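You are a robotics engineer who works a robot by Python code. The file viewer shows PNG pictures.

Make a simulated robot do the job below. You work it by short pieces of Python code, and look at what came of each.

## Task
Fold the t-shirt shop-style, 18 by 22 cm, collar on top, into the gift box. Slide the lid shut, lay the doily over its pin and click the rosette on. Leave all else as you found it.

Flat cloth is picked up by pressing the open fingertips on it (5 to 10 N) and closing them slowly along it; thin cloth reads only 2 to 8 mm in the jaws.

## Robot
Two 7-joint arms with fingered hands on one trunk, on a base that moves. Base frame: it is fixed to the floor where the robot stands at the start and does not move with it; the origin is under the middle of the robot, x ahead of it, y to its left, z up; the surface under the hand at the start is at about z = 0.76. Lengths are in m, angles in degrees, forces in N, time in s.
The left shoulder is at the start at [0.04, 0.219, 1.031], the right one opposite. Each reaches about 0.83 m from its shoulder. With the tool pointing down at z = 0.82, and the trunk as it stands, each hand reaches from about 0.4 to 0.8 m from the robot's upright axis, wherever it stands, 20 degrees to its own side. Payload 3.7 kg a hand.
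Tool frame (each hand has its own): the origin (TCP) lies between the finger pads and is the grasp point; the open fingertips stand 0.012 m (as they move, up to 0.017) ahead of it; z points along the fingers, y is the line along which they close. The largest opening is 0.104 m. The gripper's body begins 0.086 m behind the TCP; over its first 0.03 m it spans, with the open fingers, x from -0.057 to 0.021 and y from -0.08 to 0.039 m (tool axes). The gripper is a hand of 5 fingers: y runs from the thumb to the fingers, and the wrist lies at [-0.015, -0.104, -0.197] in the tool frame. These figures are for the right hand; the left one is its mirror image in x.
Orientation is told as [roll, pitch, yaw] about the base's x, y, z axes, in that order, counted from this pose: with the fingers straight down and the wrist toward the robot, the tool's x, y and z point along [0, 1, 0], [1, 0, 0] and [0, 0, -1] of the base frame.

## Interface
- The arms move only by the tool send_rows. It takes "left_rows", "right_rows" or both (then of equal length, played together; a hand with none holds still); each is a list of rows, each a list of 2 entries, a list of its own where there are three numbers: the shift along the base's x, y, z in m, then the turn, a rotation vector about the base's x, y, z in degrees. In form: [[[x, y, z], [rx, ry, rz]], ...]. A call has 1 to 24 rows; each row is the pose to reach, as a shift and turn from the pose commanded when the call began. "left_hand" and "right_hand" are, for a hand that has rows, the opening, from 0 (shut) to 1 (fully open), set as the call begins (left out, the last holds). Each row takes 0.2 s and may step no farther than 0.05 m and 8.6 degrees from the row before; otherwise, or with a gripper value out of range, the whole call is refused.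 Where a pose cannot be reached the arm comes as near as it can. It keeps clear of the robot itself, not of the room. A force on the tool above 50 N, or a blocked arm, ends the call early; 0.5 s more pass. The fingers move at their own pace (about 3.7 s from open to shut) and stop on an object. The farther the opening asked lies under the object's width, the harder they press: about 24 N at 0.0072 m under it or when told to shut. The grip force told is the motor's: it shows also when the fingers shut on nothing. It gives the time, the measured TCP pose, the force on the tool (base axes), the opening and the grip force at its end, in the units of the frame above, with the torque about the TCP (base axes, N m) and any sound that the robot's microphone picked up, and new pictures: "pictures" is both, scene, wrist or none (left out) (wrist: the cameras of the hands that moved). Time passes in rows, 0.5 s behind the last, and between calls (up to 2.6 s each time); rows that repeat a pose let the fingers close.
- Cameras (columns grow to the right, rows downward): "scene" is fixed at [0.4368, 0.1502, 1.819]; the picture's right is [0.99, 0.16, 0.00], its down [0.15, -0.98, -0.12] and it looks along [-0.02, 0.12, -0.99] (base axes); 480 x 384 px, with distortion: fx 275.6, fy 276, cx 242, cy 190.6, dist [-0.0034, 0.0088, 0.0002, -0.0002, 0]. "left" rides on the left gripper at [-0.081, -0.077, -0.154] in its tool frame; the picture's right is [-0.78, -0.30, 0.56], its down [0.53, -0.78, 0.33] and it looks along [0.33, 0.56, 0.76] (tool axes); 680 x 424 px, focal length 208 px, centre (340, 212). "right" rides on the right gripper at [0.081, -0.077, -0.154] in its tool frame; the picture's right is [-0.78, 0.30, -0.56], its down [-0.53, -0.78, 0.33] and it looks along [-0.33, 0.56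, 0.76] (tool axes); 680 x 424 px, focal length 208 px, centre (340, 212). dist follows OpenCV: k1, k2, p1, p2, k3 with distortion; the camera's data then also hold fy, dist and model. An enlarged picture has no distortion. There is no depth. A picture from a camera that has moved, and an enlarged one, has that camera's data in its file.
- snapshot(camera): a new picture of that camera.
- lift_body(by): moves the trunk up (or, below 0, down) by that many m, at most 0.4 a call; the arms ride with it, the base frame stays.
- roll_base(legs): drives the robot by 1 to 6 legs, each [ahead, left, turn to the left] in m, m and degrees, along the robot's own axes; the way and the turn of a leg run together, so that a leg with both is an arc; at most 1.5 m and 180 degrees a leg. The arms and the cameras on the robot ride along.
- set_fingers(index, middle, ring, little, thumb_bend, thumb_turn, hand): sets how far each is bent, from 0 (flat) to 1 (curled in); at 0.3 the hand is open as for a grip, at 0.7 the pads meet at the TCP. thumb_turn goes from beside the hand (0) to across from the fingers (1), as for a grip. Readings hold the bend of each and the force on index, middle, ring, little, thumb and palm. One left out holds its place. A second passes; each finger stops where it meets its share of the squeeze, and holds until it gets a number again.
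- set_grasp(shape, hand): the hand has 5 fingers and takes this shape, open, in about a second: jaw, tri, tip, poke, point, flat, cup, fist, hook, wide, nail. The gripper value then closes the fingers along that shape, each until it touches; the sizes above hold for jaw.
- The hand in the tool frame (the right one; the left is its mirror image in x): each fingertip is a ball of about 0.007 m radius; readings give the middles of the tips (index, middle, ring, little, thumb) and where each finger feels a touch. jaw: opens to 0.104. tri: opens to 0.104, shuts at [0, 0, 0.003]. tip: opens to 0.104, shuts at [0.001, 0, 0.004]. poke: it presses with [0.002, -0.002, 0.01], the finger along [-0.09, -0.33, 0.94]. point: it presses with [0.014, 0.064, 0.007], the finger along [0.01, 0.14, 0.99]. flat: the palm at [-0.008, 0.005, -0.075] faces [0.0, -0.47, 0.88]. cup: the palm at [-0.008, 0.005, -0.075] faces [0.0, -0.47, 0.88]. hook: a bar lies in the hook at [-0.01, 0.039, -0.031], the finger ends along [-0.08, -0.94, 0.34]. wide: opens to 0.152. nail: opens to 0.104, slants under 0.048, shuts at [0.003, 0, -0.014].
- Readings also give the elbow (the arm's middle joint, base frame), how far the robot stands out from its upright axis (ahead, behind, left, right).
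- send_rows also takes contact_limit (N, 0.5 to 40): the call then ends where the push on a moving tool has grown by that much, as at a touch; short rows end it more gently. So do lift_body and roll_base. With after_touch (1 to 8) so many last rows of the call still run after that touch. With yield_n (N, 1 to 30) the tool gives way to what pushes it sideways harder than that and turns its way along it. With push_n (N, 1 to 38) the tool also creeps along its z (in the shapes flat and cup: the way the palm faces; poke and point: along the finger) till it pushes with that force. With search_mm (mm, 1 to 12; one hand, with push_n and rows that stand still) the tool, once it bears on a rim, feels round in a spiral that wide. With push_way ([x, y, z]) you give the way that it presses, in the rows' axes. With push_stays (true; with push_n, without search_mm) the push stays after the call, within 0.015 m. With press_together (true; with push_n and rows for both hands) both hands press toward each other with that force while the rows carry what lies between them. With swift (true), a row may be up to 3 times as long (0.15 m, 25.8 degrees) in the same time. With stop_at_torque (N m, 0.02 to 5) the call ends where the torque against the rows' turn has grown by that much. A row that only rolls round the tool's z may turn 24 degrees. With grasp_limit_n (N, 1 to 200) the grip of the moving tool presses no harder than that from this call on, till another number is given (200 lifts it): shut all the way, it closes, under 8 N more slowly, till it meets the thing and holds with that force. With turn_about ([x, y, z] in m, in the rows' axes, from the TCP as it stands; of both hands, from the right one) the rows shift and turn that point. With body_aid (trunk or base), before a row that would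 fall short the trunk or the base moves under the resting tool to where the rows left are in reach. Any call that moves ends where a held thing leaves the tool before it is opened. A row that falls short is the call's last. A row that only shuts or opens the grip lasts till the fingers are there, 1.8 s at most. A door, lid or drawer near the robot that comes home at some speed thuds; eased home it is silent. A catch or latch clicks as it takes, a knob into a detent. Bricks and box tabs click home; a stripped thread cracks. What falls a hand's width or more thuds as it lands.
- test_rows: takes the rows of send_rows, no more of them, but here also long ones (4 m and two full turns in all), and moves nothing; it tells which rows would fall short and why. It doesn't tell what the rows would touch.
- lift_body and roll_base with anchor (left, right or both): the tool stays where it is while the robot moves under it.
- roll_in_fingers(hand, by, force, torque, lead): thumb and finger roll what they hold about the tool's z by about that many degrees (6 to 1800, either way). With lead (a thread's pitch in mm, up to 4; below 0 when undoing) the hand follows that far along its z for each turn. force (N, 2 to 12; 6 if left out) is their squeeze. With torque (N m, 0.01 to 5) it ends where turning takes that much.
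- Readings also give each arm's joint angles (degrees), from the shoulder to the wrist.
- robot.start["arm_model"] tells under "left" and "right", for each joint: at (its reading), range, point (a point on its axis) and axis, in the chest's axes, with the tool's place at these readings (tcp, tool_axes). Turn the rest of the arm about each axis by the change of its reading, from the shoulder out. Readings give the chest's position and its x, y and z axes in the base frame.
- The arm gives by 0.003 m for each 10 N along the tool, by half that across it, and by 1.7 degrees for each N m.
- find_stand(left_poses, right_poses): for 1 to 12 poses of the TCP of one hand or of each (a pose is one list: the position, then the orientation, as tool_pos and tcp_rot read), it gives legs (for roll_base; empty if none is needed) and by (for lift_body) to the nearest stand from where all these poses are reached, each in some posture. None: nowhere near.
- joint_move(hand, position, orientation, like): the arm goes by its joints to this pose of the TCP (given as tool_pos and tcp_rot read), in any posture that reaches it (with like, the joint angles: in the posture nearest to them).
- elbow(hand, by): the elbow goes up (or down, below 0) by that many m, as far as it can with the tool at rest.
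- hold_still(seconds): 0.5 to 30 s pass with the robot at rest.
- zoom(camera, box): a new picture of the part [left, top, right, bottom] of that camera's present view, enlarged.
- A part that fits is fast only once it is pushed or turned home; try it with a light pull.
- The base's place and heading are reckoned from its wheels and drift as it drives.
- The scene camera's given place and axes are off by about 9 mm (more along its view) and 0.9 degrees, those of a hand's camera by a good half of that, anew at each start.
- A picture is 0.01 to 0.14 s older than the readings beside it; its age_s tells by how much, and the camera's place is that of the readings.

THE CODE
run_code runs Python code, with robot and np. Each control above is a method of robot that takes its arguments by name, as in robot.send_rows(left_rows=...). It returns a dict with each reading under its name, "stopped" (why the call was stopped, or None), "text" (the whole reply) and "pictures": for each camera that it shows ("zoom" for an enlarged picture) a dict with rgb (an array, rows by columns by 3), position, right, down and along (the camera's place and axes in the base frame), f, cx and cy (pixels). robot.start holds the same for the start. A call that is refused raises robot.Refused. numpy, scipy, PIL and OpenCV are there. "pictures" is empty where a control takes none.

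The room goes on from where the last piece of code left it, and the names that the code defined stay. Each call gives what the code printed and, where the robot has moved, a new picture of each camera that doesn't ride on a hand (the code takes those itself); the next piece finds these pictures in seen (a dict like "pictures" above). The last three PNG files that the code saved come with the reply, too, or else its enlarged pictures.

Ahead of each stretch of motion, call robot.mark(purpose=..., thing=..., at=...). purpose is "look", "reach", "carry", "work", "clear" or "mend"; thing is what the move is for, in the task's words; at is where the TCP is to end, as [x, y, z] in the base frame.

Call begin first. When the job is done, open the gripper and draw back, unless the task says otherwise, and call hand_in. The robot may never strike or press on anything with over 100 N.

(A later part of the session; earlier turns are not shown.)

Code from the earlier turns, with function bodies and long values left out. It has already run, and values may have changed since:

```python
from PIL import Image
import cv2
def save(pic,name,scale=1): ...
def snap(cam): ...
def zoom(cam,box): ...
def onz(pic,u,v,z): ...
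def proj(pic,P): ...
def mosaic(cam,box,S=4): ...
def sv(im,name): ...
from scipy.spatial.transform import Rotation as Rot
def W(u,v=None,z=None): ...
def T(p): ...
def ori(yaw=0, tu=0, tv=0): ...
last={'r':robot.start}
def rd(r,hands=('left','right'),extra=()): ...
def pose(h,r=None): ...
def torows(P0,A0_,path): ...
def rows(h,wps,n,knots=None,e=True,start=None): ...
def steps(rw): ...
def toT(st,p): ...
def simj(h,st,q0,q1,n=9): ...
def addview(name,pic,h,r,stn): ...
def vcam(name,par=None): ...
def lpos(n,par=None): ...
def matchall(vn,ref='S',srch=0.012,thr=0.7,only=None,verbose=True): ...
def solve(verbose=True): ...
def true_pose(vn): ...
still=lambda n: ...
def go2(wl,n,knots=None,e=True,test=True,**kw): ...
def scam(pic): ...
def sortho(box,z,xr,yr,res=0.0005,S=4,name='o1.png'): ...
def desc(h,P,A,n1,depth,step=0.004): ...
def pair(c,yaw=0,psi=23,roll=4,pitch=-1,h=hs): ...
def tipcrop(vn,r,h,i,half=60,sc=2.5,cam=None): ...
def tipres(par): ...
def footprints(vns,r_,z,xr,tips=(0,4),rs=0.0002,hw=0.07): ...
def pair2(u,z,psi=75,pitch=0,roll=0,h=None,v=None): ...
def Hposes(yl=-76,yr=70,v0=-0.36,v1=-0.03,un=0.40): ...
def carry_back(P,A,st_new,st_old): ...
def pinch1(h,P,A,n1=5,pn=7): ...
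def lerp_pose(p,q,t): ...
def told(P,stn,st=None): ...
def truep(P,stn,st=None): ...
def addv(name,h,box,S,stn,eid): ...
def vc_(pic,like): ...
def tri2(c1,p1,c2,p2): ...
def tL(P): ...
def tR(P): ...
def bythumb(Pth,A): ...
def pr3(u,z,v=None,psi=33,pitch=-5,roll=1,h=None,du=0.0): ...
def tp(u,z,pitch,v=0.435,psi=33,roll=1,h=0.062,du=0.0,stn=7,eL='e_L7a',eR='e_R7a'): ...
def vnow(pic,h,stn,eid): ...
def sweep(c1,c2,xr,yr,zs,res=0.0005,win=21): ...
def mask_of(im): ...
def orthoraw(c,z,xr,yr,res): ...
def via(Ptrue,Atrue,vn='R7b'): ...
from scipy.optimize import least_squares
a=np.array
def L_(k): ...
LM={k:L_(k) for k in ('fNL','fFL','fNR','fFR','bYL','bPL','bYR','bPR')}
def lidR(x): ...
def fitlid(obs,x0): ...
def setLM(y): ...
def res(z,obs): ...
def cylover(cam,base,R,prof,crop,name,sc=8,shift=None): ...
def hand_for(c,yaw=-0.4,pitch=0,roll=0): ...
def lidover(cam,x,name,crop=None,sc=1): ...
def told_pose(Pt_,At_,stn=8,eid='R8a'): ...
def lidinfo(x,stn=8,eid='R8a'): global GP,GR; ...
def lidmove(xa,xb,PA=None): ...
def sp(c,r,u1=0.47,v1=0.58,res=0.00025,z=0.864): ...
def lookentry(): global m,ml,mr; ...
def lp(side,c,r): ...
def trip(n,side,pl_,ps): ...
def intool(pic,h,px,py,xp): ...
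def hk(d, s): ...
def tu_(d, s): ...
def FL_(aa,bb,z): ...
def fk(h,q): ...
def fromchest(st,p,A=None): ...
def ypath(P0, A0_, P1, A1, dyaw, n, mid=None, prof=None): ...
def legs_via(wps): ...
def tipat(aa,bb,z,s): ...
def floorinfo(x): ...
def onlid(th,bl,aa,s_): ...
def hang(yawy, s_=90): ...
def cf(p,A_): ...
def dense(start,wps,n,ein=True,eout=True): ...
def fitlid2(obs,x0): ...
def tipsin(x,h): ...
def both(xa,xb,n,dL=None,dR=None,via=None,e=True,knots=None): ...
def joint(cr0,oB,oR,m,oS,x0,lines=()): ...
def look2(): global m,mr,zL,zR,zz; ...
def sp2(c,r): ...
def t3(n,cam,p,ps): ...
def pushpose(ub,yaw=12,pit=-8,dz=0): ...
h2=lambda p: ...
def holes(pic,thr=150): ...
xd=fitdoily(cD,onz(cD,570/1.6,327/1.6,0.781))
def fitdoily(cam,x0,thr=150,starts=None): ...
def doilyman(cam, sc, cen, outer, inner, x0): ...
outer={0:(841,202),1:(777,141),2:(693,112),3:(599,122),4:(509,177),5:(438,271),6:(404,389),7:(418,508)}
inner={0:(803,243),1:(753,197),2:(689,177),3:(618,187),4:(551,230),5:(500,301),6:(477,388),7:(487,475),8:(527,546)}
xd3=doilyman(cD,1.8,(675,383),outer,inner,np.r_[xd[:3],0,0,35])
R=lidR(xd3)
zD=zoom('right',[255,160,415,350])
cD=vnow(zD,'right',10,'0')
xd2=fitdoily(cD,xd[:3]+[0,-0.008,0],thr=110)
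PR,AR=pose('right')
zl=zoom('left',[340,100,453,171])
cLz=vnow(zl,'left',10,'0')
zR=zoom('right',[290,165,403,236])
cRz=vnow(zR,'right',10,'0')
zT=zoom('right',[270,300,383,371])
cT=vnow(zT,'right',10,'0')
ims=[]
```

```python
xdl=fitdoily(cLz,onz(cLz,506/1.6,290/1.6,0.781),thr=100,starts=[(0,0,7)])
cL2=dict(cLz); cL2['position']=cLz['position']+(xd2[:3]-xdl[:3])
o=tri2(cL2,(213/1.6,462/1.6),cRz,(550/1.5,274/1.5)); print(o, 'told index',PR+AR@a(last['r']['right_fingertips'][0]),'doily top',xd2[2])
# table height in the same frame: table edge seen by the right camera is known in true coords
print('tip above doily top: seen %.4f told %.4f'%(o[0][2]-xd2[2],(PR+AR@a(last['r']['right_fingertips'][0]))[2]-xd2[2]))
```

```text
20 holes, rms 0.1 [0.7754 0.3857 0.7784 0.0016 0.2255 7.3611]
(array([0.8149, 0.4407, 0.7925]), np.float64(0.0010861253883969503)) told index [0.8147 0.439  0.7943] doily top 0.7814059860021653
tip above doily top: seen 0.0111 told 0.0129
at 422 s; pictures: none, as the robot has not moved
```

```python
zz=mosaic('right',[240,150,466,400],3); cz=vnow(zz,'right',10,'0'); cz=dict(cz); cz['position']=cz['position']+a([0.7741,0.3887,0.7825])-PR
outer={0:(403,267),1:(374,221),2:(332,193),3:(283,182),4:(230,193),5:(185,229),6:(152,287),7:(144,357)}
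inner={0:(381,280),1:(357,247),2:(325,226),3:(287,217),4:(248,229),5:(213,257),6:(192,299),7:(186,351)}
xm_=doilyman(cz,1,(299,336),outer,inner,np.r_[xd[:3],0,0,8]); R=lidR(xm_); P_=a([0.7741,0.3887,0.7825])
print('centre in tool',AR.T@(xm_[:3]-P_),'tilt',np.degrees(np.arccos(R[2,2])))
for k in range(16):
    t=np.radians(22.5*k); q=AR.T@(xm_[:3]+R@a([0.051*np.cos(t),0.051*np.sin(t),-0.001])-P_)
    if abs(q[1])>0.03: print(k,np.round(q,4))
print('thumb IP now',np.round(intool(zT,'right',400/1.5,(968-636)/1.5,0.009),4),'DIP',np.round(intool(zR,'right',574/1.5,188/1.5,0.0145),4),'PIP',np.round(intool(zR,'right',695/1.5,127/1.5,0.0155),4))
```

```text
[ 0.7748  0.3824  0.7834  4.4069 -7.549  11.8678] rms 0.61
centre in tool [-0.0049 -0.0041 -0.0009] tilt 8.734762108489925
0 [-0.0337  0.0376 -0.0067]
1 [-0.0154  0.0454 -0.0077]
2 [ 0.0045  0.0456 -0.0076]
3 [ 0.023   0.0383 -0.0062]
7 [ 0.0378 -0.0314  0.0049]
8 [ 0.0239 -0.0455  0.0069]
9 [ 0.0056 -0.0532  0.0079]
10 [-0.0143 -0.0535  0.0078]
11 [-0.0328 -0.0462  0.0064]
12 [-0.047  -0.0324  0.0041]
thumb IP now [ 0.009  -0.0641 -0.0251] DIP [ 0.0145  0.0636 -0.0157] PIP [ 0.0155  0.057  -0.0388]
at 422 s; pictures: 1303_zoom.png, 1304_zoom.png
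```

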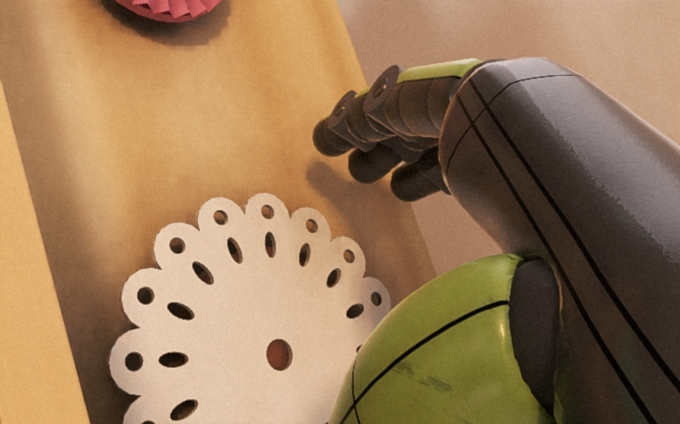

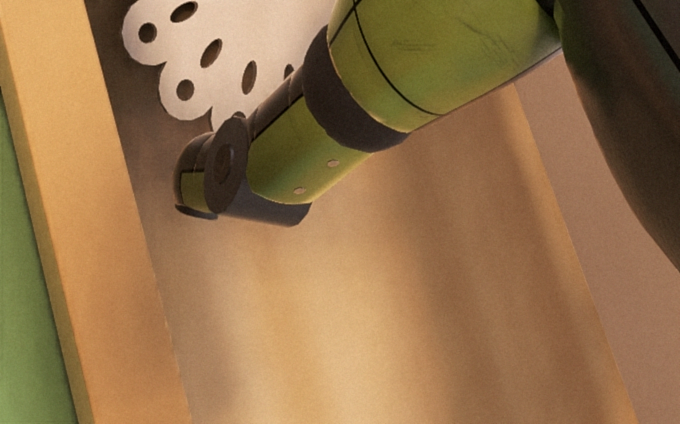

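```python
Ad=ori(52,0,0); Pd=a([xd2[0],xd2[1],0.7790])-Ad@a([-0.002,0,0])
rr=rows('right',[(Pd+[0,0,0.009],Ad),(Pd,Ad)],7)
robot.mark(purpose='mend',thing='doily',at=W(Pd).round(3).tolist())
r=rd(robot.send_rows(right_rows=rr),hands=('right',))
r=rd(robot.send_rows(right_rows=[[[0,0,0],[0,0,0]]]*4,right_hand=0.097/0.152,grasp_limit_n=1.5),hands=('right',),extra=('fingertips','touch'))
zD=zoom('right',[262,180,402,340]); cD=vnow(zD,'right',10,'0'); save(zD,'r.png',1.8)
zl=zoom('left',[340,100,453,171]); save(zl,'l.png',1.6)
xd4=fitdoily(cD,xd2[:3],thr=105); PR,AR=pose('right'); print('doily in tool',AR.T@(xd4[:3]-PR))
```

```text
t 423.2 stopped None
  right uvz [0.7724 0.3797 0.7785] rot [0.0, 0.2, 68.9] F [ 0.2 -0.4 -0.2] M [0.04 0.01 0.04] w 0.1168 g 0.0 ff [0.1, 0.1, 0.0, 0.1, 0.0, 0.0]
     q [78.3, 16.6, -85.3, 63.0, 79.6, -49.1, -0.5] el [0.521 0.071 1.001]
  > right joints allow a turn about the tool's z of: [110.0, -40.0]
t 424.8 stopped None
  right uvz [0.7725 0.3797 0.7792] rot [0.0, 0.1, 68.8] F [ 0.3 -0.2  0.5] M [0.06 0.   0.04] w 0.0973 g 1.3 ff [1.5, 0.1, 0.1, 0.0, 1.3, 0.0]
     q [78.3, 16.6, -85.2, 63.0, 79.6, -49.1, -0.5] el [0.521 0.071 1.002]
     fingertips [[0.0058, 0.053, 0.0032], [-0.0109, 0.0603, 0.0025], [-0.0272, 0.0516, -0.0007], [-0.043, 0.0517, -0.0161], [0.0002, -0.0597, 0.0003]]
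     touch [[0.0059, 0.0463, -0.0012], None, None, None, [0.0015, -0.0536, -0.0014]]
  > right joints allow a turn about the tool's z of: [110.0, -40.0]
13 holes, rms 0.1 [ 0.7734  0.3756  0.7814 -0.2224  0.2741  6.8901]
doily in tool [-0.0032 -0.0027 -0.0022]
at 425 s; pictures: scene, r.png, l.png
```

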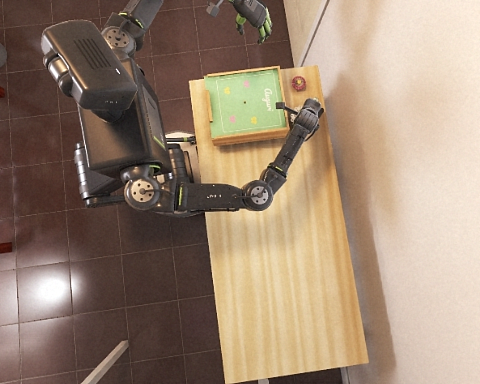

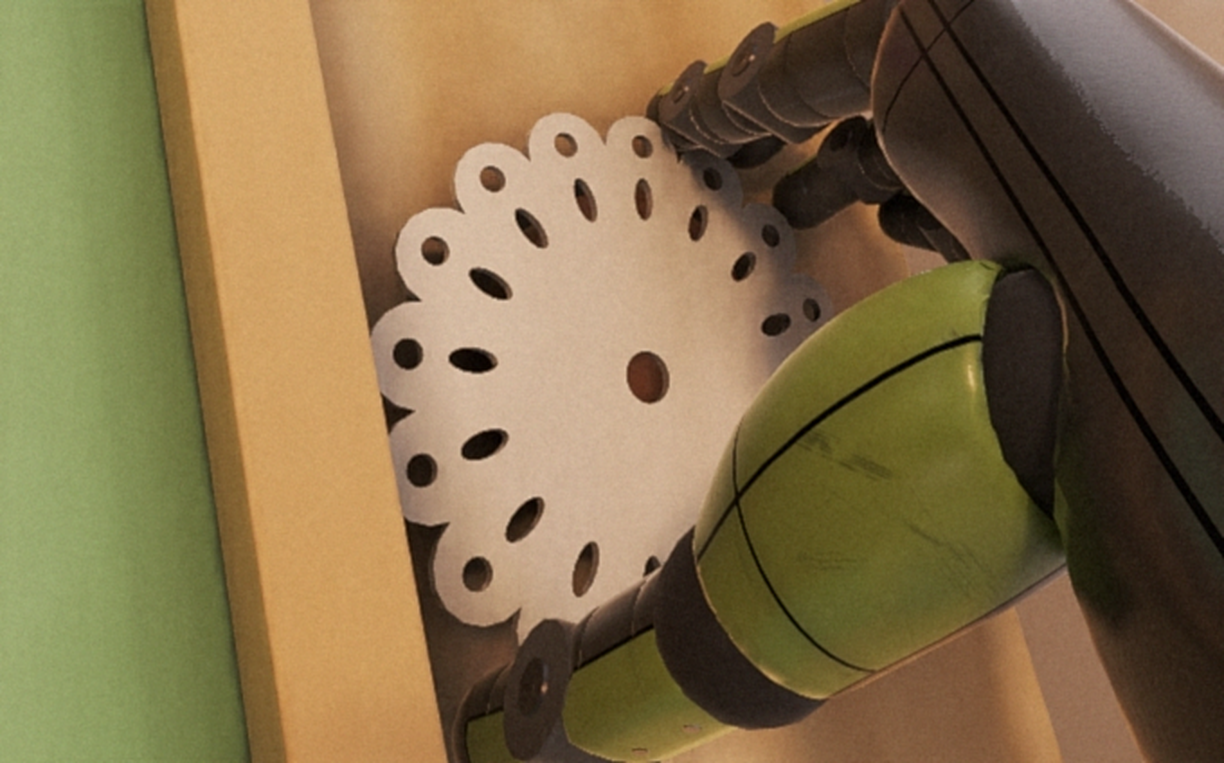

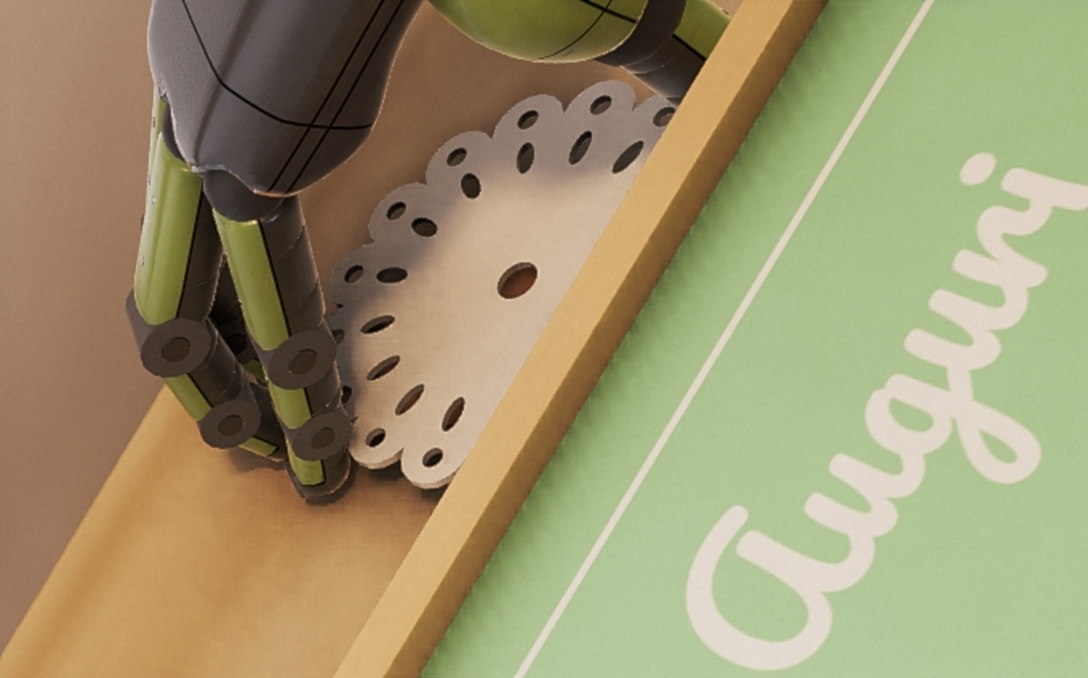

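```python
pR=snap('right'); save(pR,'R.png',2)
zR=zoom('right',[262,180,402,340]); save(zR,'zR.png',1)
pL=snap('left'); save(pL,'L.png',2)
```

```text
at 425 s; pictures: R.png, zR.png, L.png
```

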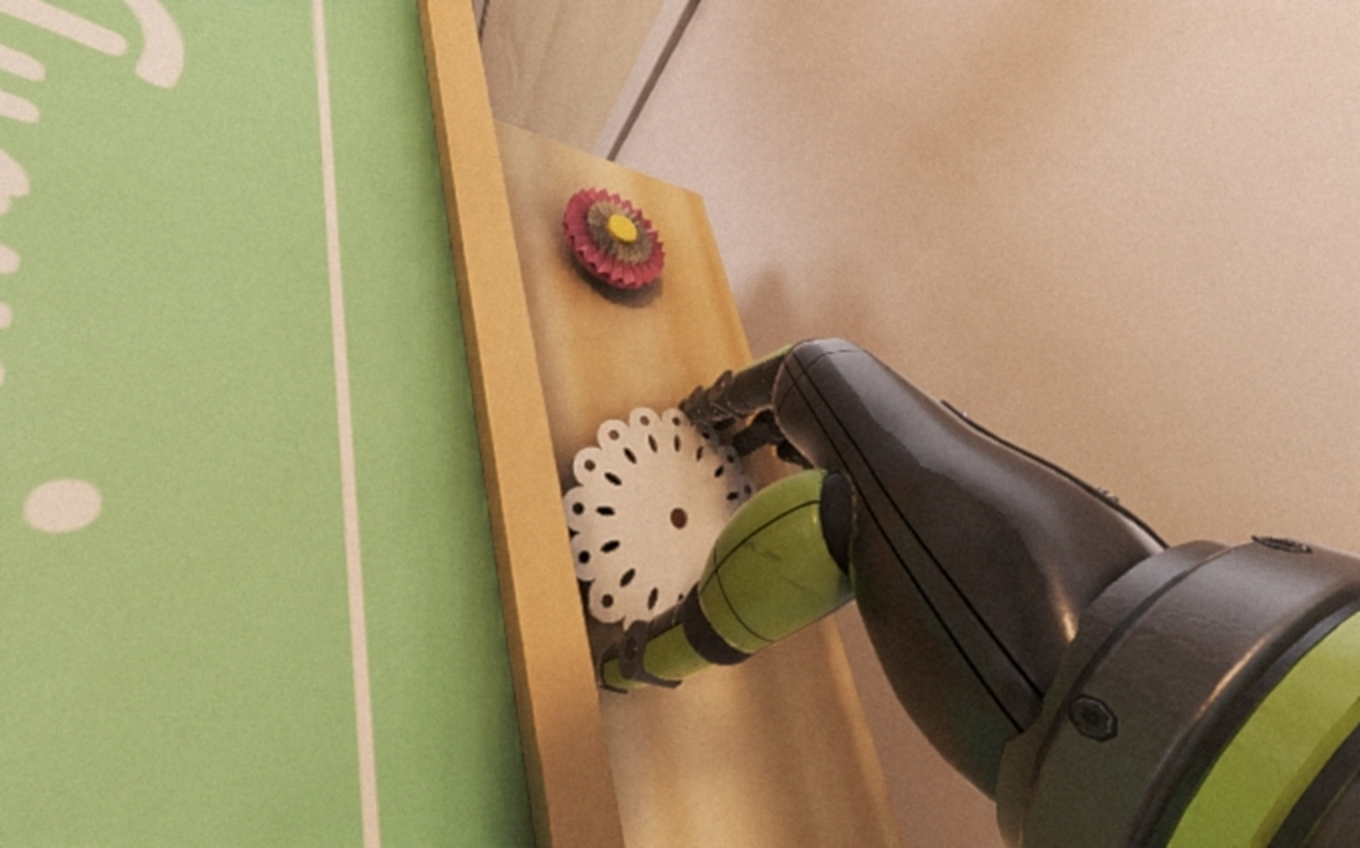

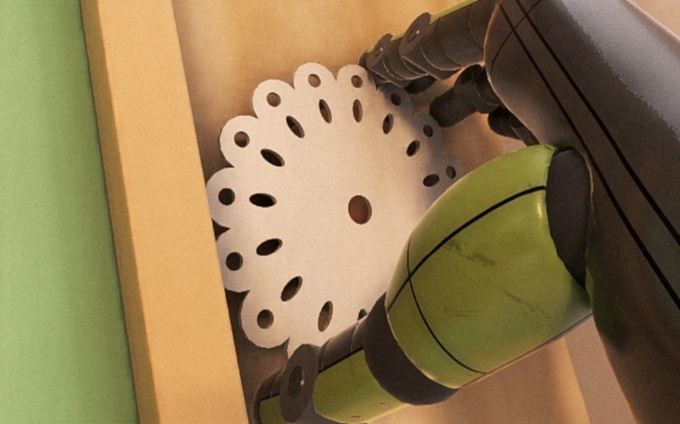

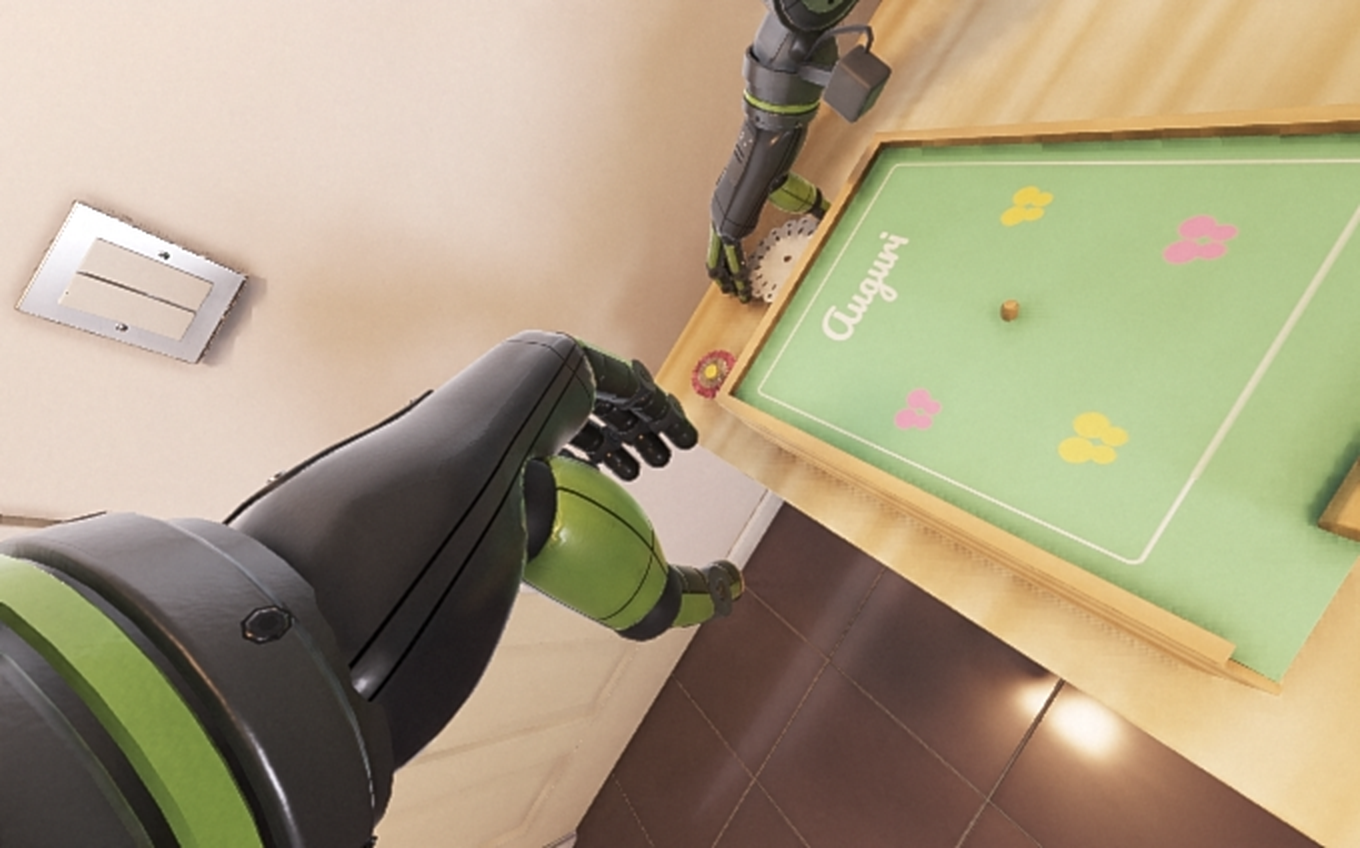

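```python
P,A=pose('right')
robot.mark(purpose='carry',thing='doily',at=W(0.539,0.4355,0.868).tolist())
r=rd(robot.send_rows(right_rows=[[[0,0,z],[0,0,0]] for z in (0.002,0.005,0.010,0.016,0.021,0.024)]),('right',),extra=('fingertips','touch','bend'))
zR=zoom('right',[262,180,402,340]); save(zR,'zR.png',1)
cam=vnow(zR,'right',10,'0')
P,A=pose('right')
x=fitdoily(cam,P+A@a([-0.0032,-0.0027,-0.0022]),thr=105)
print(A.T@(x[:3]-P))
```

```text
t 426.5 stopped None
  right uvz [0.7726 0.38   0.8023] rot [0.0, 0.1, 68.9] F [ 0.1 -0.4 -0.3] M [ 0.06 -0.01  0.03] w 0.0973 g 1.1 ff [1.1, 0.0, 0.0, 0.0, 1.2, 0.0]
     q [80.2, 17.0, -84.2, 64.2, 80.2, -51.6, 0.2] el [0.523 0.069 1.012]
     fingertips [[0.0058, 0.053, 0.0032], [-0.0109, 0.0603, 0.0025], [-0.0272, 0.0516, -0.0007], [-0.043, 0.0517, -0.0161], [-0.0007, -0.0597, 0.001]]
     touch [[0.0069, 0.0458, -0.0001], None, None, None, [0.0003, -0.0534, 0.0]]
     bend [0.33, 0.3, 0.36, 0.36, 0.35, 0.97]
  > right joints allow a turn about the tool's z of: [110.0, -40.0]
15 holes, rms 0.1 [0.7732 0.3762 0.8033 3.404  5.033  7.0847]
[-0.0028 -0.0026 -0.001 ]
at 426 s; pictures: scene, zR.png
```

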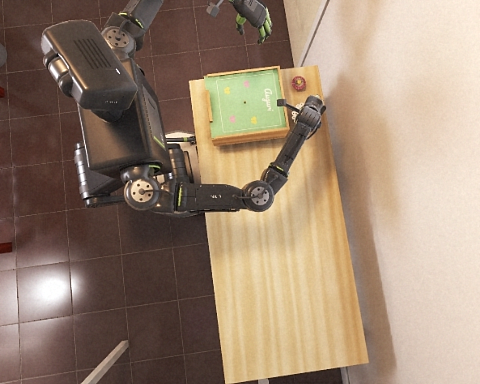

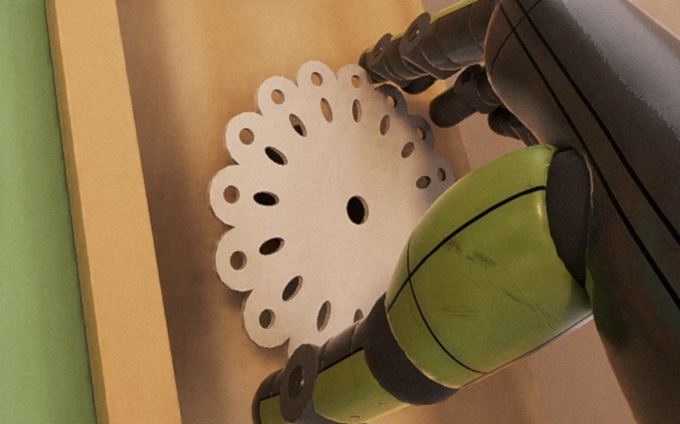

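```python
zR=zoom('right',[262,180,402,340]); save(zR,'zR.png',1)
cam=vnow(zR,'right',10,'0')
P,A=pose('right')
x=fitdoily(cam,P+A@a([-0.0032,-0.0027,-0.0022]),thr=105)
print(A.T@(x[:3]-P))
```

```text
15 holes, rms 0.11 [0.7731 0.3762 0.8033 3.4809 5.1239 7.1115]
[-0.0027 -0.0026 -0.001 ]
at 426 s; pictures: zR.png
```

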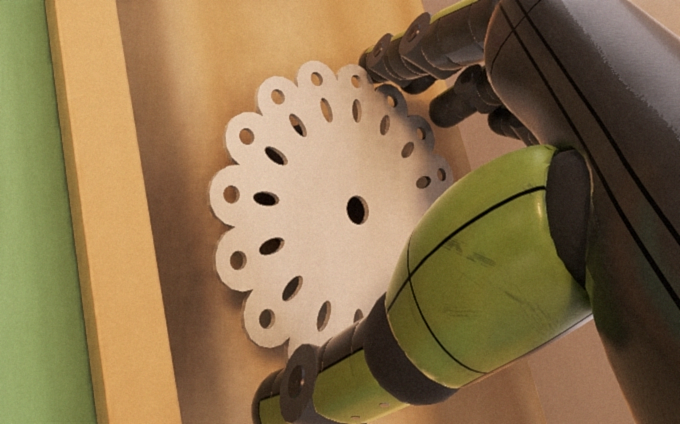

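```python
r=rd(robot.set_fingers(middle=0.352,hand='right'),('right',),extra=('fingertips','touch','bend'))
zR=zoom('right',[262,180,402,340]); save(zR,'zR.png',1)
cam=vnow(zR,'right',10,'0')
P,A=pose('right')
x=fitdoily(cam,P+A@a([-0.0032,-0.0027,-0.0022]),thr=105)
print(A.T@(x[:3]-P))
```

```text
t 427.4 stopped None
  right uvz [0.773  0.3796 0.8026] rot [0.0, 0.1, 68.9] F [ 0.2 -0.4 -0.3] M [0.06 0.01 0.03] w 0.0996 g 0.9 ff [1.1, 0.2, 0.1, 0.1, 1.1, 0.1]
     q [80.3, 17.1, -84.2, 64.2, 80.2, -51.6, 0.2] el [0.523 0.069 1.012]
     fingertips [[0.0058, 0.053, 0.0032], [-0.0112, 0.0545, 0.0036], [-0.0272, 0.0516, -0.0007], [-0.043, 0.0517, -0.0161], [-0.0007, -0.0597, 0.001]]
     touch [[0.006, 0.0453, -0.0001], None, None, None, [0.0011, -0.0528, 0.0004]]
     bend [0.33, 0.33, 0.36, 0.36, 0.35, 0.97]
15 holes, rms 0.12 [0.7736 0.3759 0.8036 3.5912 5.182  7.1055]
[-0.0028 -0.0026 -0.001 ]
at 427 s; pictures: scene, zR.png
```

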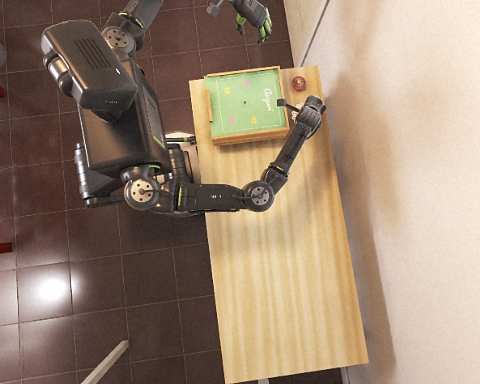

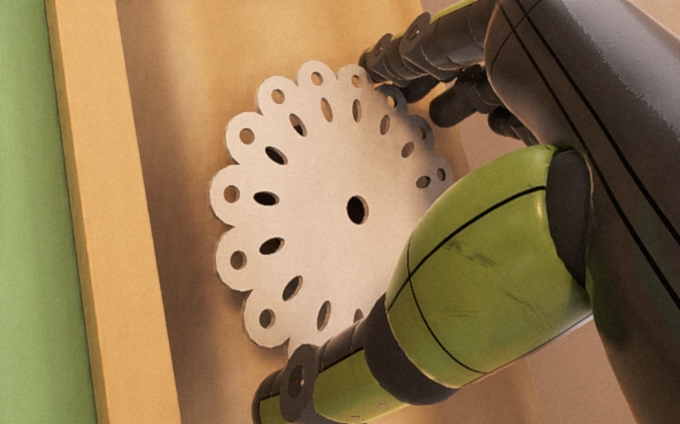

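```python
print(LM)
P,A=pose('right')
nrm=lidR(x)@a([0,0,1.]); ax=np.cross(nrm,[0,0,1.]); Rc=Rot.from_rotvec(ax/np.linalg.norm(ax)*np.arcsin(np.linalg.norm(ax))).as_matrix()
Alev=Rc@A; dtool=A.T@(x[:3]-P); ntool=A.T@nrm
print(nrm,dtool,ntool,Alev@dtool)
wps=[(a([0.770,0.382,0.865]),A),(a([0.73,0.395,0.903]),A),(a([0.66,0.42,0.905]),Alev),(a([0.60,0.435,0.893]),Alev)]
rr=rows('right',wps,16)
for q in rr: print(np.round(P+T(q[0]),3),q[1])
print(robot.test_rows(right_rows=rr)['text'])
```

```text
{'fNL': array([-0.0938,  0.1016,  0.    ]), 'fFL': array([0.121 , 0.1015, 0.    ]), 'fNR': array([-0.0937, -0.1017,  0.    ]), 'fFR': array([ 0.1208, -0.1014,  0.    ]), 'bYL': array([-0.0599,  0.0563,  0.    ]), 'bPL': array([0.0148, 0.0723, 0.    ]), 'bYR': array([ 0.0246, -0.0704,  0.    ]), 'bPR': array([-0.0544, -0.0558,  0.    ]), 'NL': array([-0.139 ,  0.1187,  0.    ]), 'NR': array([-0.139 , -0.1187,  0.    ]), 'pin': array([0., 0., 0.]), 'FL': array([0.139 , 0.1157, 0.    ]), 'FR': array([ 0.139 , -0.1157,  0.    ])}
[ 0.0972 -0.051   0.994 ] [-0.0028 -0.0026 -0.001 ] [-0.108  0.018 -0.994] [ 0.0005 -0.0037  0.0012]
[0.773 0.38  0.813] [0.0, 0.0, 0.0]
[0.773 0.38  0.827] [0.0, 0.0, 0.0]
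[0.772 0.381 0.841] [0.0, 0.0, 0.0]
[0.771 0.381 0.856] [0.0, 0.0, 0.0]
[0.768 0.383 0.871] [0.0, 0.0, 0.0]
[0.757 0.386 0.888] [0.0, 0.0, 0.0]
[0.739 0.392 0.9  ] [0.0, 0.0, 0.0]
[0.722 0.398 0.903] [-0.048, -0.254, 0.0]
[0.704 0.404 0.904] [-0.398, -2.098, -0.0]
[0.685 0.412 0.905] [-0.851, -4.485, -0.0]
[0.667 0.418 0.905] [-1.146, -6.044, -0.0]
[0.65  0.423 0.904] [-1.174, -6.192, 0.0]
[0.634 0.427 0.902] [-1.174, -6.192, 0.0]
[0.621 0.43  0.899] [-1.174, -6.192, 0.0]
[0.609 0.433 0.896] [-1.174, -6.192, 0.0]
[0.6   0.435 0.893] [-1.174, -6.192, 0.0]
every row is in reach
right fingertips at the last pose, as now bent (base frame): [[0.461, 0.644, 0.89], [0.478, 0.638, 0.892], [0.491, 0.63, 0.897], [0.504, 0.624, 0.915], [0.426, 0.535, 0.891]]
at 427 s; pictures: scene
```

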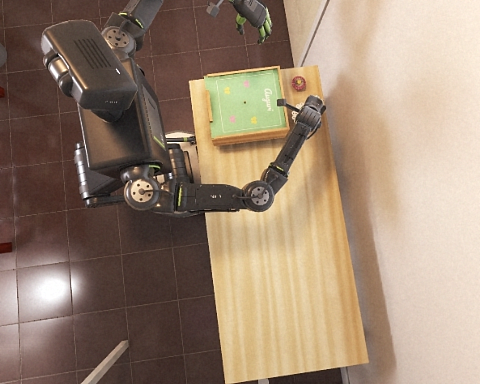

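```python
robot.mark(purpose='carry',thing='doily',at=W(0.539,0.439,0.868).tolist())
r=rd(robot.send_rows(right_rows=rr),('right',),extra=('touch',))
pR=snap('right'); save(pR,'R.png',2)
zR=zoom('right',[262,180,402,340]); save(zR,'zR.png',1)
cam=vnow(zR,'right',10,'0')
P,A=pose('right')
x=fitdoily(cam,P+A@dtool,thr=105)
print(A.T@(x[:3]-P))
camR=vnow(pR,'right',10,'0'); print(proj(camR,a([0.542,0.4365,0.857])))
```

```text
t 431.0 stopped None
  right uvz [0.5995 0.4352 0.8928] rot [-6.2, -1.1, 68.9] F [ 0.1 -0.3 -0.5] M [ 0.04 -0.02  0.03] w 0.0996 g 1.6 ff [1.1, 0.1, 0.1, 0.0, 1.2, 0.0]
     q [93.0, 18.9, -88.2, 107.2, 62.5, -67.7, 45.6] el [0.525 0.058 1.079]
     touch [[0.0056, 0.0467, 0.0001], None, None, None, [0.0008, -0.0533, -0.0002]]
  > right joints allow a turn about the tool's z of: [140.0, -150.0]
21 holes, rms 9.78 [ 0.6     0.4315  0.8943  0.7614 -0.851   7.1907]
[-0.0028 -0.0026 -0.0013]
[254.2348 271.4693]
at 431 s; pictures: scene, R.png, zR.png
```

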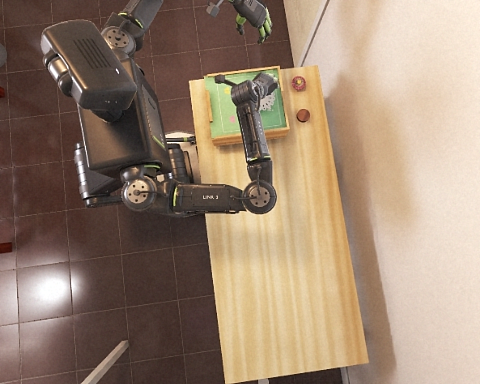

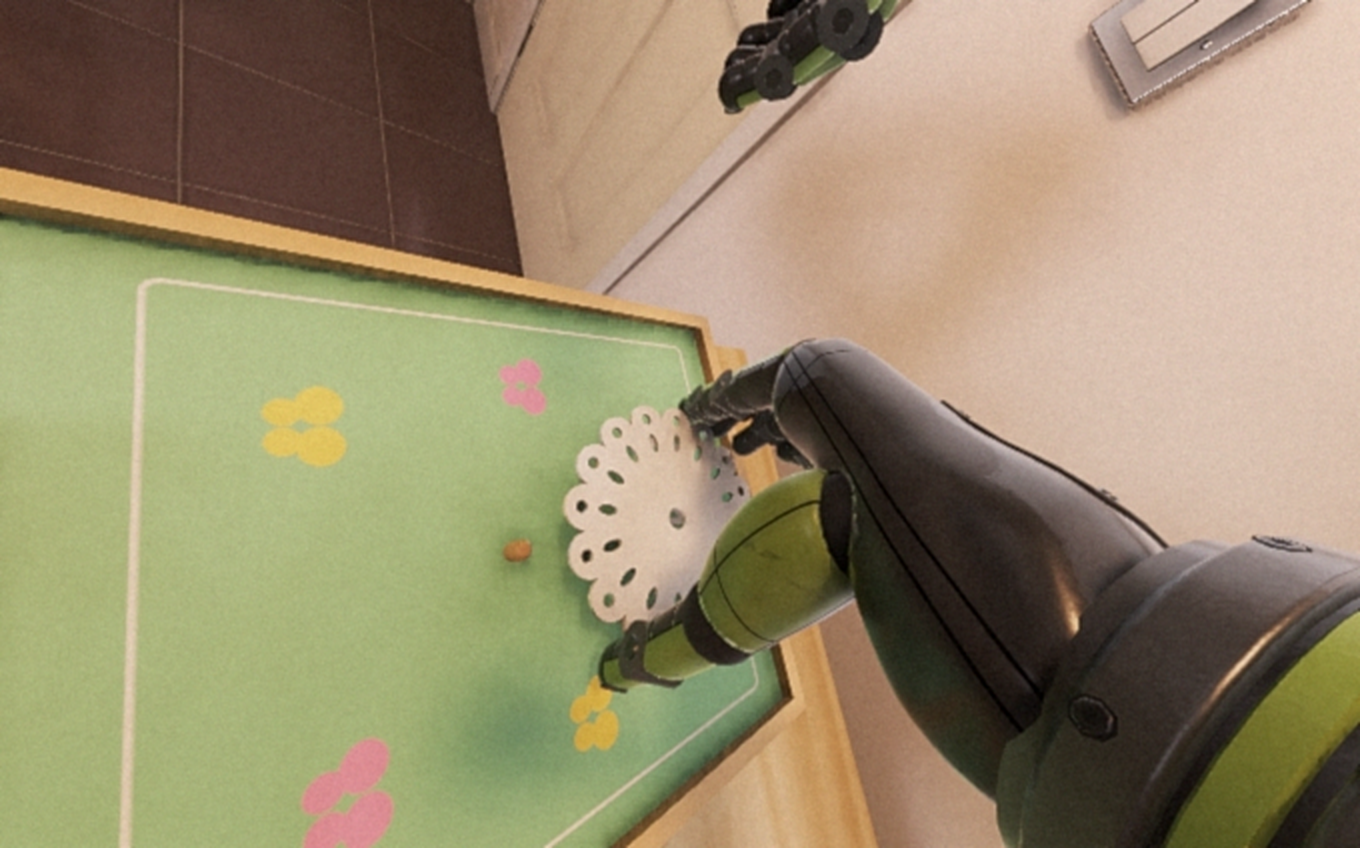

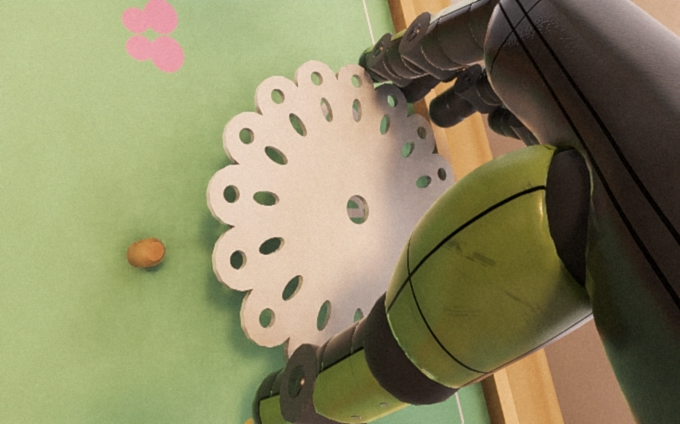

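```python
def crop(cam,pts,half=14,S=10):
    tiles=[];cams=[]
    for (px,py) in pts:
        z=zoom(cam,[px-56,py-35,px+56,py+35]); cams.append(z)
        im=Image.fromarray(z['rgb'][212-84:212+84,340-84:340+84]).resize((336,336),Image.BICUBIC); tiles.append(np.asarray(im).copy())
        t=tiles[-1]
        for k in range(0,336,42):
            t[k,:6]=0; t[:6,k]=0
        t[168,160:177]=(255,0,0); t[160:177,168]=(255,0,0)
    while len(tiles)%4: tiles.append(np.zeros_like(tiles[0]))
    sv(np.vstack([np.hstack(tiles[i:i+4]) for i in range(0,len(tiles),4)]),'crop.png'); return cams
pts=[(73,141),(340,173),(378,344),(151,213),(261,193),(296,357),(174,388),(258,275)]
zc=crop('right',pts)
```

```text
at 431 s; pictures: crop.png
```

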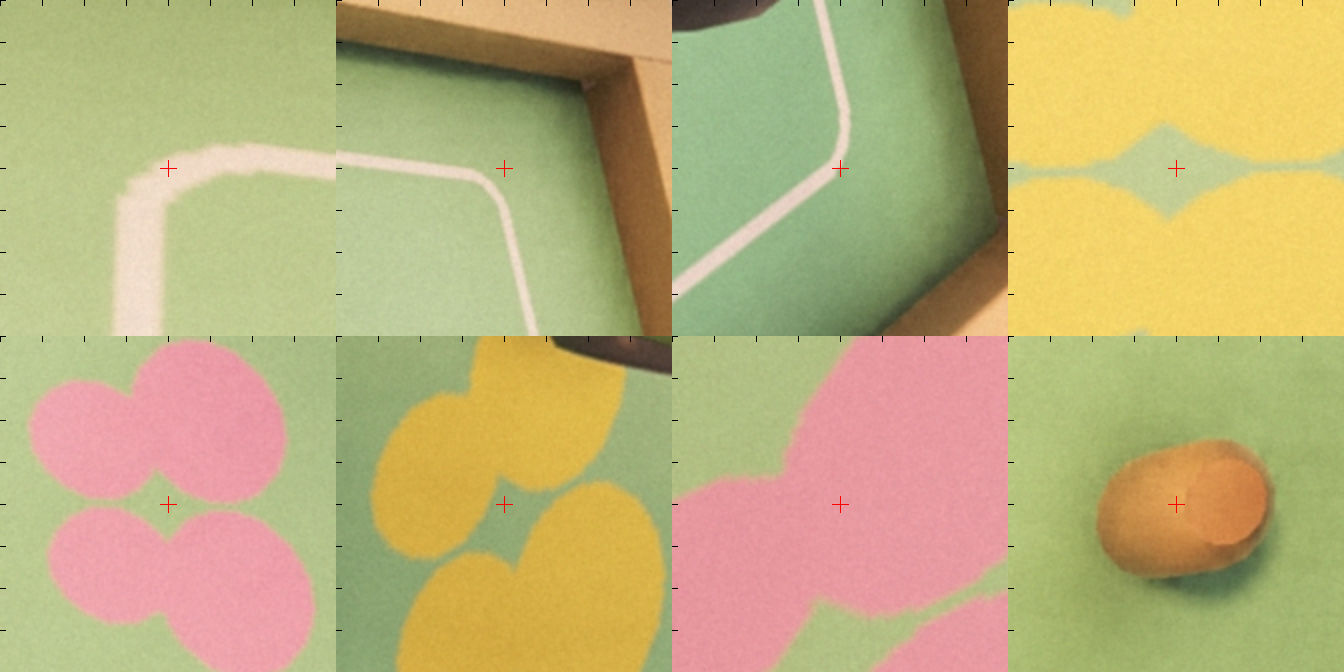

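```python
def zp(x_,y_): return a([340-84+x_/2,212-84+y_/2])
cz=[vnow(z,'right',10,'0') for z in zc]
obs=[(cz[3],{'bYL':zp(159,170)},1,0),(cz[4],{'bPL':zp(161,169)},1,0),(cz[5],{'bYR':zp(172,187)},1,0),(cz[7],{'pin':zp(221,165)},1,0.0117),
     (camR,{'bPR':a([174,401.])},2,0),(cz[0],{'fNL':zp(160,170)},0.3,0),(cz[1],{'fFL':zp(152,180)},0.5,0),(cz[2],{'fFR':zp(174,145)},0.5,0)]
xl,res=fitlid2(obs,a([0.542,0.4365,0.857,0,0,0])); print(np.round(xl,4),np.round(res,1))
pintop=xl[:3]+lidR(xl)@a([0,0,0.0117]); print('pin top',pintop, 'ray',onz(cz[7],*zp(221,165),pintop[2]))
print('hole now',x[:3],'hole centre by ray',onz(cam,358,209.5,x[2]-0.001))
```

```text
[0.5422 0.4318 0.8568 0.0266 0.4644 0.3233] [ 5.  -4.6 -1.   0.7  8.5 -5.9 -9.4  9.3 -1.7 -1.6 -5.5 -1.6 -1.   1.6 -0.6  5.1]
pin top [0.5423 0.4318 0.8685] ray [0.5436 0.4327 0.8685]
hole now [0.6    0.4315 0.8943] hole centre by ray [0.6011 0.4311 0.8933]
at 431 s; pictures: none, as the robot has not moved
```

```python
P,A=pose('right')
tgt=P+a([-0.0565,0.0013,0]); tgt[2]=0.8715
robot.mark(purpose='carry',thing='doily',at=W(tgt[0],tgt[1],0.868).tolist())
wps=[(a([tgt[0]+0.012,tgt[1],0.884]),A),(a([tgt[0]+0.001,tgt[1],0.877]),A),(tgt,A)]
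r=rd(robot.send_rows(right_rows=rows('right',wps,8)),('right',),extra=('touch',))
zR=zoom('right',[262,180,402,340]); save(zR,'zR.png',1)
cam=vnow(zR,'right',10,'0')
P,A=pose('right')
z2=zoom('right',[283,224,395,294]); im=Image.fromarray(z2['rgb'][212-100:212+100,340-100:340+100]).resize((800,800),Image.BICUBIC); im.save('hole.png')
c2=vnow(z2,'right',10,'0')
print((proj(c2,a([0.5434,0.4326,0.8685]))-[240,112])*4,(proj(c2,P+A@a([-0.0028,-0.0026,-0.0013]))-[240,112])*4)
pL=snap('left'); 
```

```text
t 432.9 stopped None
  right uvz [0.5432 0.4369 0.872 ] rot [-6.2, -1.0, 68.9] F [ 0.2 -0.4 -0.2] M [0.04 0.01 0.04] w 0.0996 g 1.6 ff [1.1, 0.1, 0.0, 0.1, 1.3, 0.1]
     q [91.8, 17.5, -90.5, 117.3, 56.5, -71.9, 57.0] el [0.526 0.066 1.072]
     touch [[0.0057, 0.0457, 0.0004], None, None, None, [0.0013, -0.0527, 0.0001]]
  > right joints allow a turn about the tool's z of: [130.0, -200.0]
[298.0181 428.368 ] [388.2222 391.8283]
at 433 s; pictures: scene, zR.png, hole.png
```

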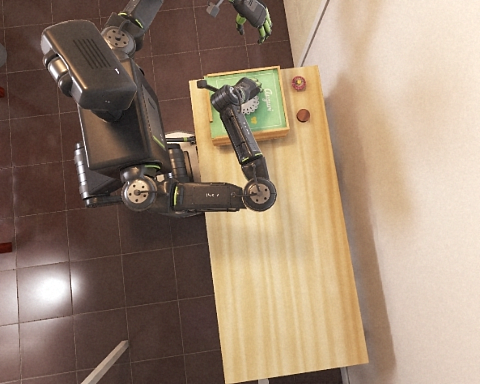

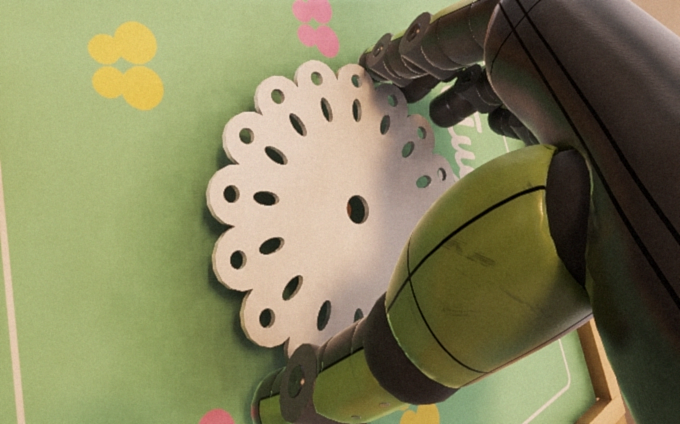

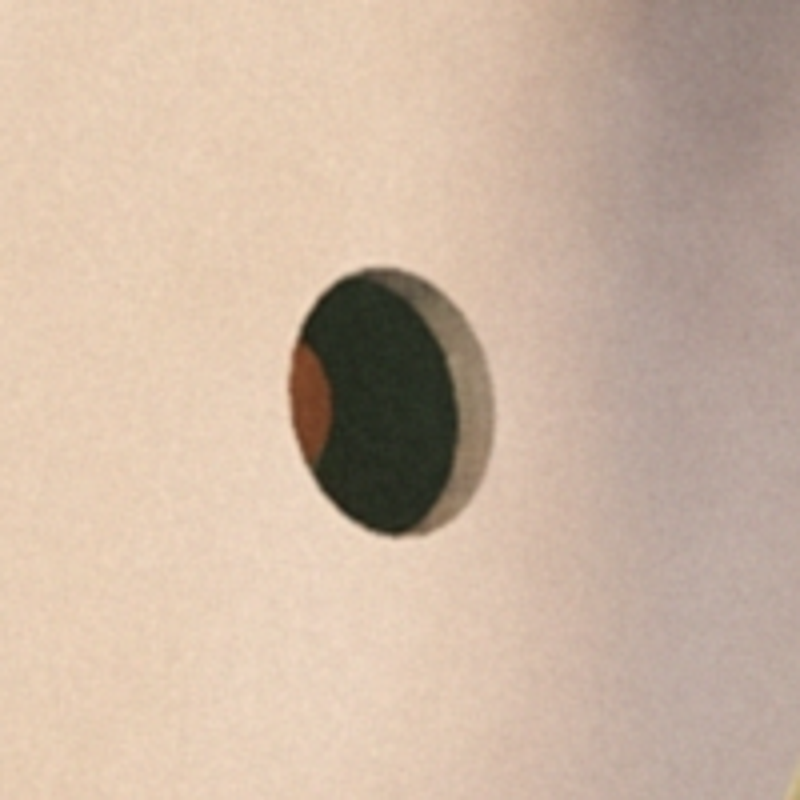

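```python
P,A=pose('right')
robot.mark(purpose='carry',thing='doily',at=W(P[0]-0.0008,P[1]+0.0008,0.867).tolist())
rr=[[W(-0.0008,0.0008,-z).tolist(),[0,0,0]] for z in (0.001,0.002,0.003,0.004,0.005,0.006,0.007)]
r=rd(robot.send_rows(right_rows=rr,contact_limit=2.0),('right',),extra=('touch',))
zR=zoom('right',[262,180,402,340]); save(zR,'zR.png',1)
z2=zoom('right',[283,224,395,294]); im=Image.fromarray(z2['rgb'][212-100:212+100,340-100:340+100]).resize((800,800),Image.BICUBIC); im.save('hole.png')
```

```text
t 434.9 stopped None
  right uvz [0.5426 0.437  0.8658] rot [-6.2, -1.1, 68.9] F [0.4 0.1 1.2] M [ 0.11 -0.03  0.06] w 0.0998 g 1.6 ff [1.6, 1.0, 0.0, 0.1, 1.0, 0.1]
     q [91.0, 17.6, -91.0, 117.5, 55.2, -71.6, 57.5] el [0.526 0.066 1.068]
     touch [[0.0055, 0.0502, 0.0044], [-0.0069, 0.0574, 0.013], None, None, [0.0011, -0.0531, -0.0001]]
  > right joints allow a turn about the tool's z of: [130.0, -200.0]
at 435 s; pictures: scene, zR.png, hole.png
```

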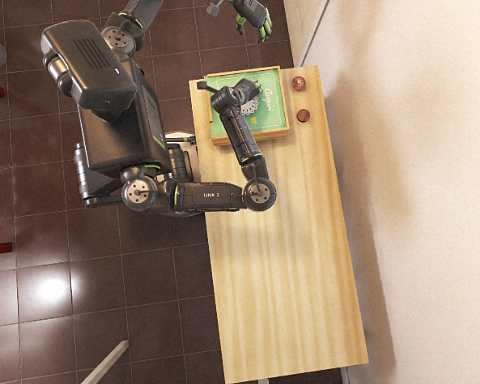

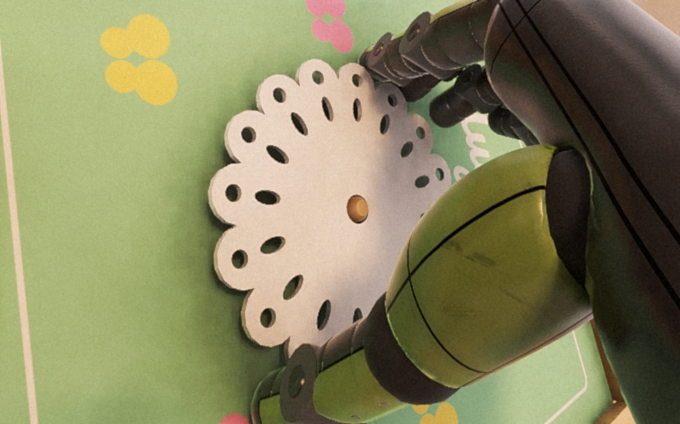

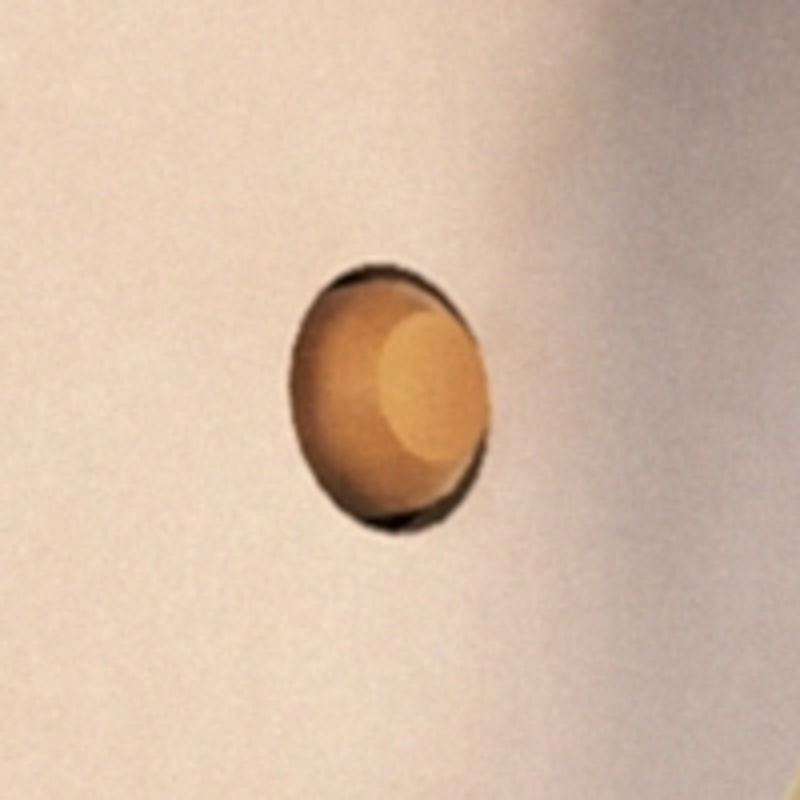

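```python
P,A=pose('right')
robot.mark(purpose='clear',thing='doily',at=W(P[0],P[1],0.895).tolist())
rr=[[[0,0,z],[0,0,0]] for z in (0.0012,0.0015,0.0015,0.002,0.006,0.014,0.024,0.030)]
r=rd(robot.send_rows(right_rows=rr,right_hand=0.80),('right',),extra=('touch',))
pR=snap('right'); save(pR,'R.png',2)
zR=zoom('right',[240,200,380,340]); save(zR,'zR.png',1)
cam=vnow(zR,'right',10,'0')
x=fitdoily(cam,a([0.5425,0.4335,0.859]),thr=105)
```

```text
t 436.8 stopped None
  right uvz [0.5423 0.4375 0.8953] rot [-6.2, -1.0, 68.9] F [ 0.2 -0.5 -0.2] M [0.06 0.   0.04] w 0.1175 g 0.0 ff [0.0, 0.1, 0.0, 0.0, 0.1, 0.1]
     q [93.9, 17.4, -87.9, 117.1, 60.0, -73.5, 56.0] el [0.526 0.066 1.084]
     touch None
  > right joints allow a turn about the tool's z of: [130.0, -200.0]
40 holes, rms 8.66 [0.5427 0.4337 0.8594 0.1708 0.3009 6.5419]
at 437 s; pictures: scene, R.png, zR.png
```

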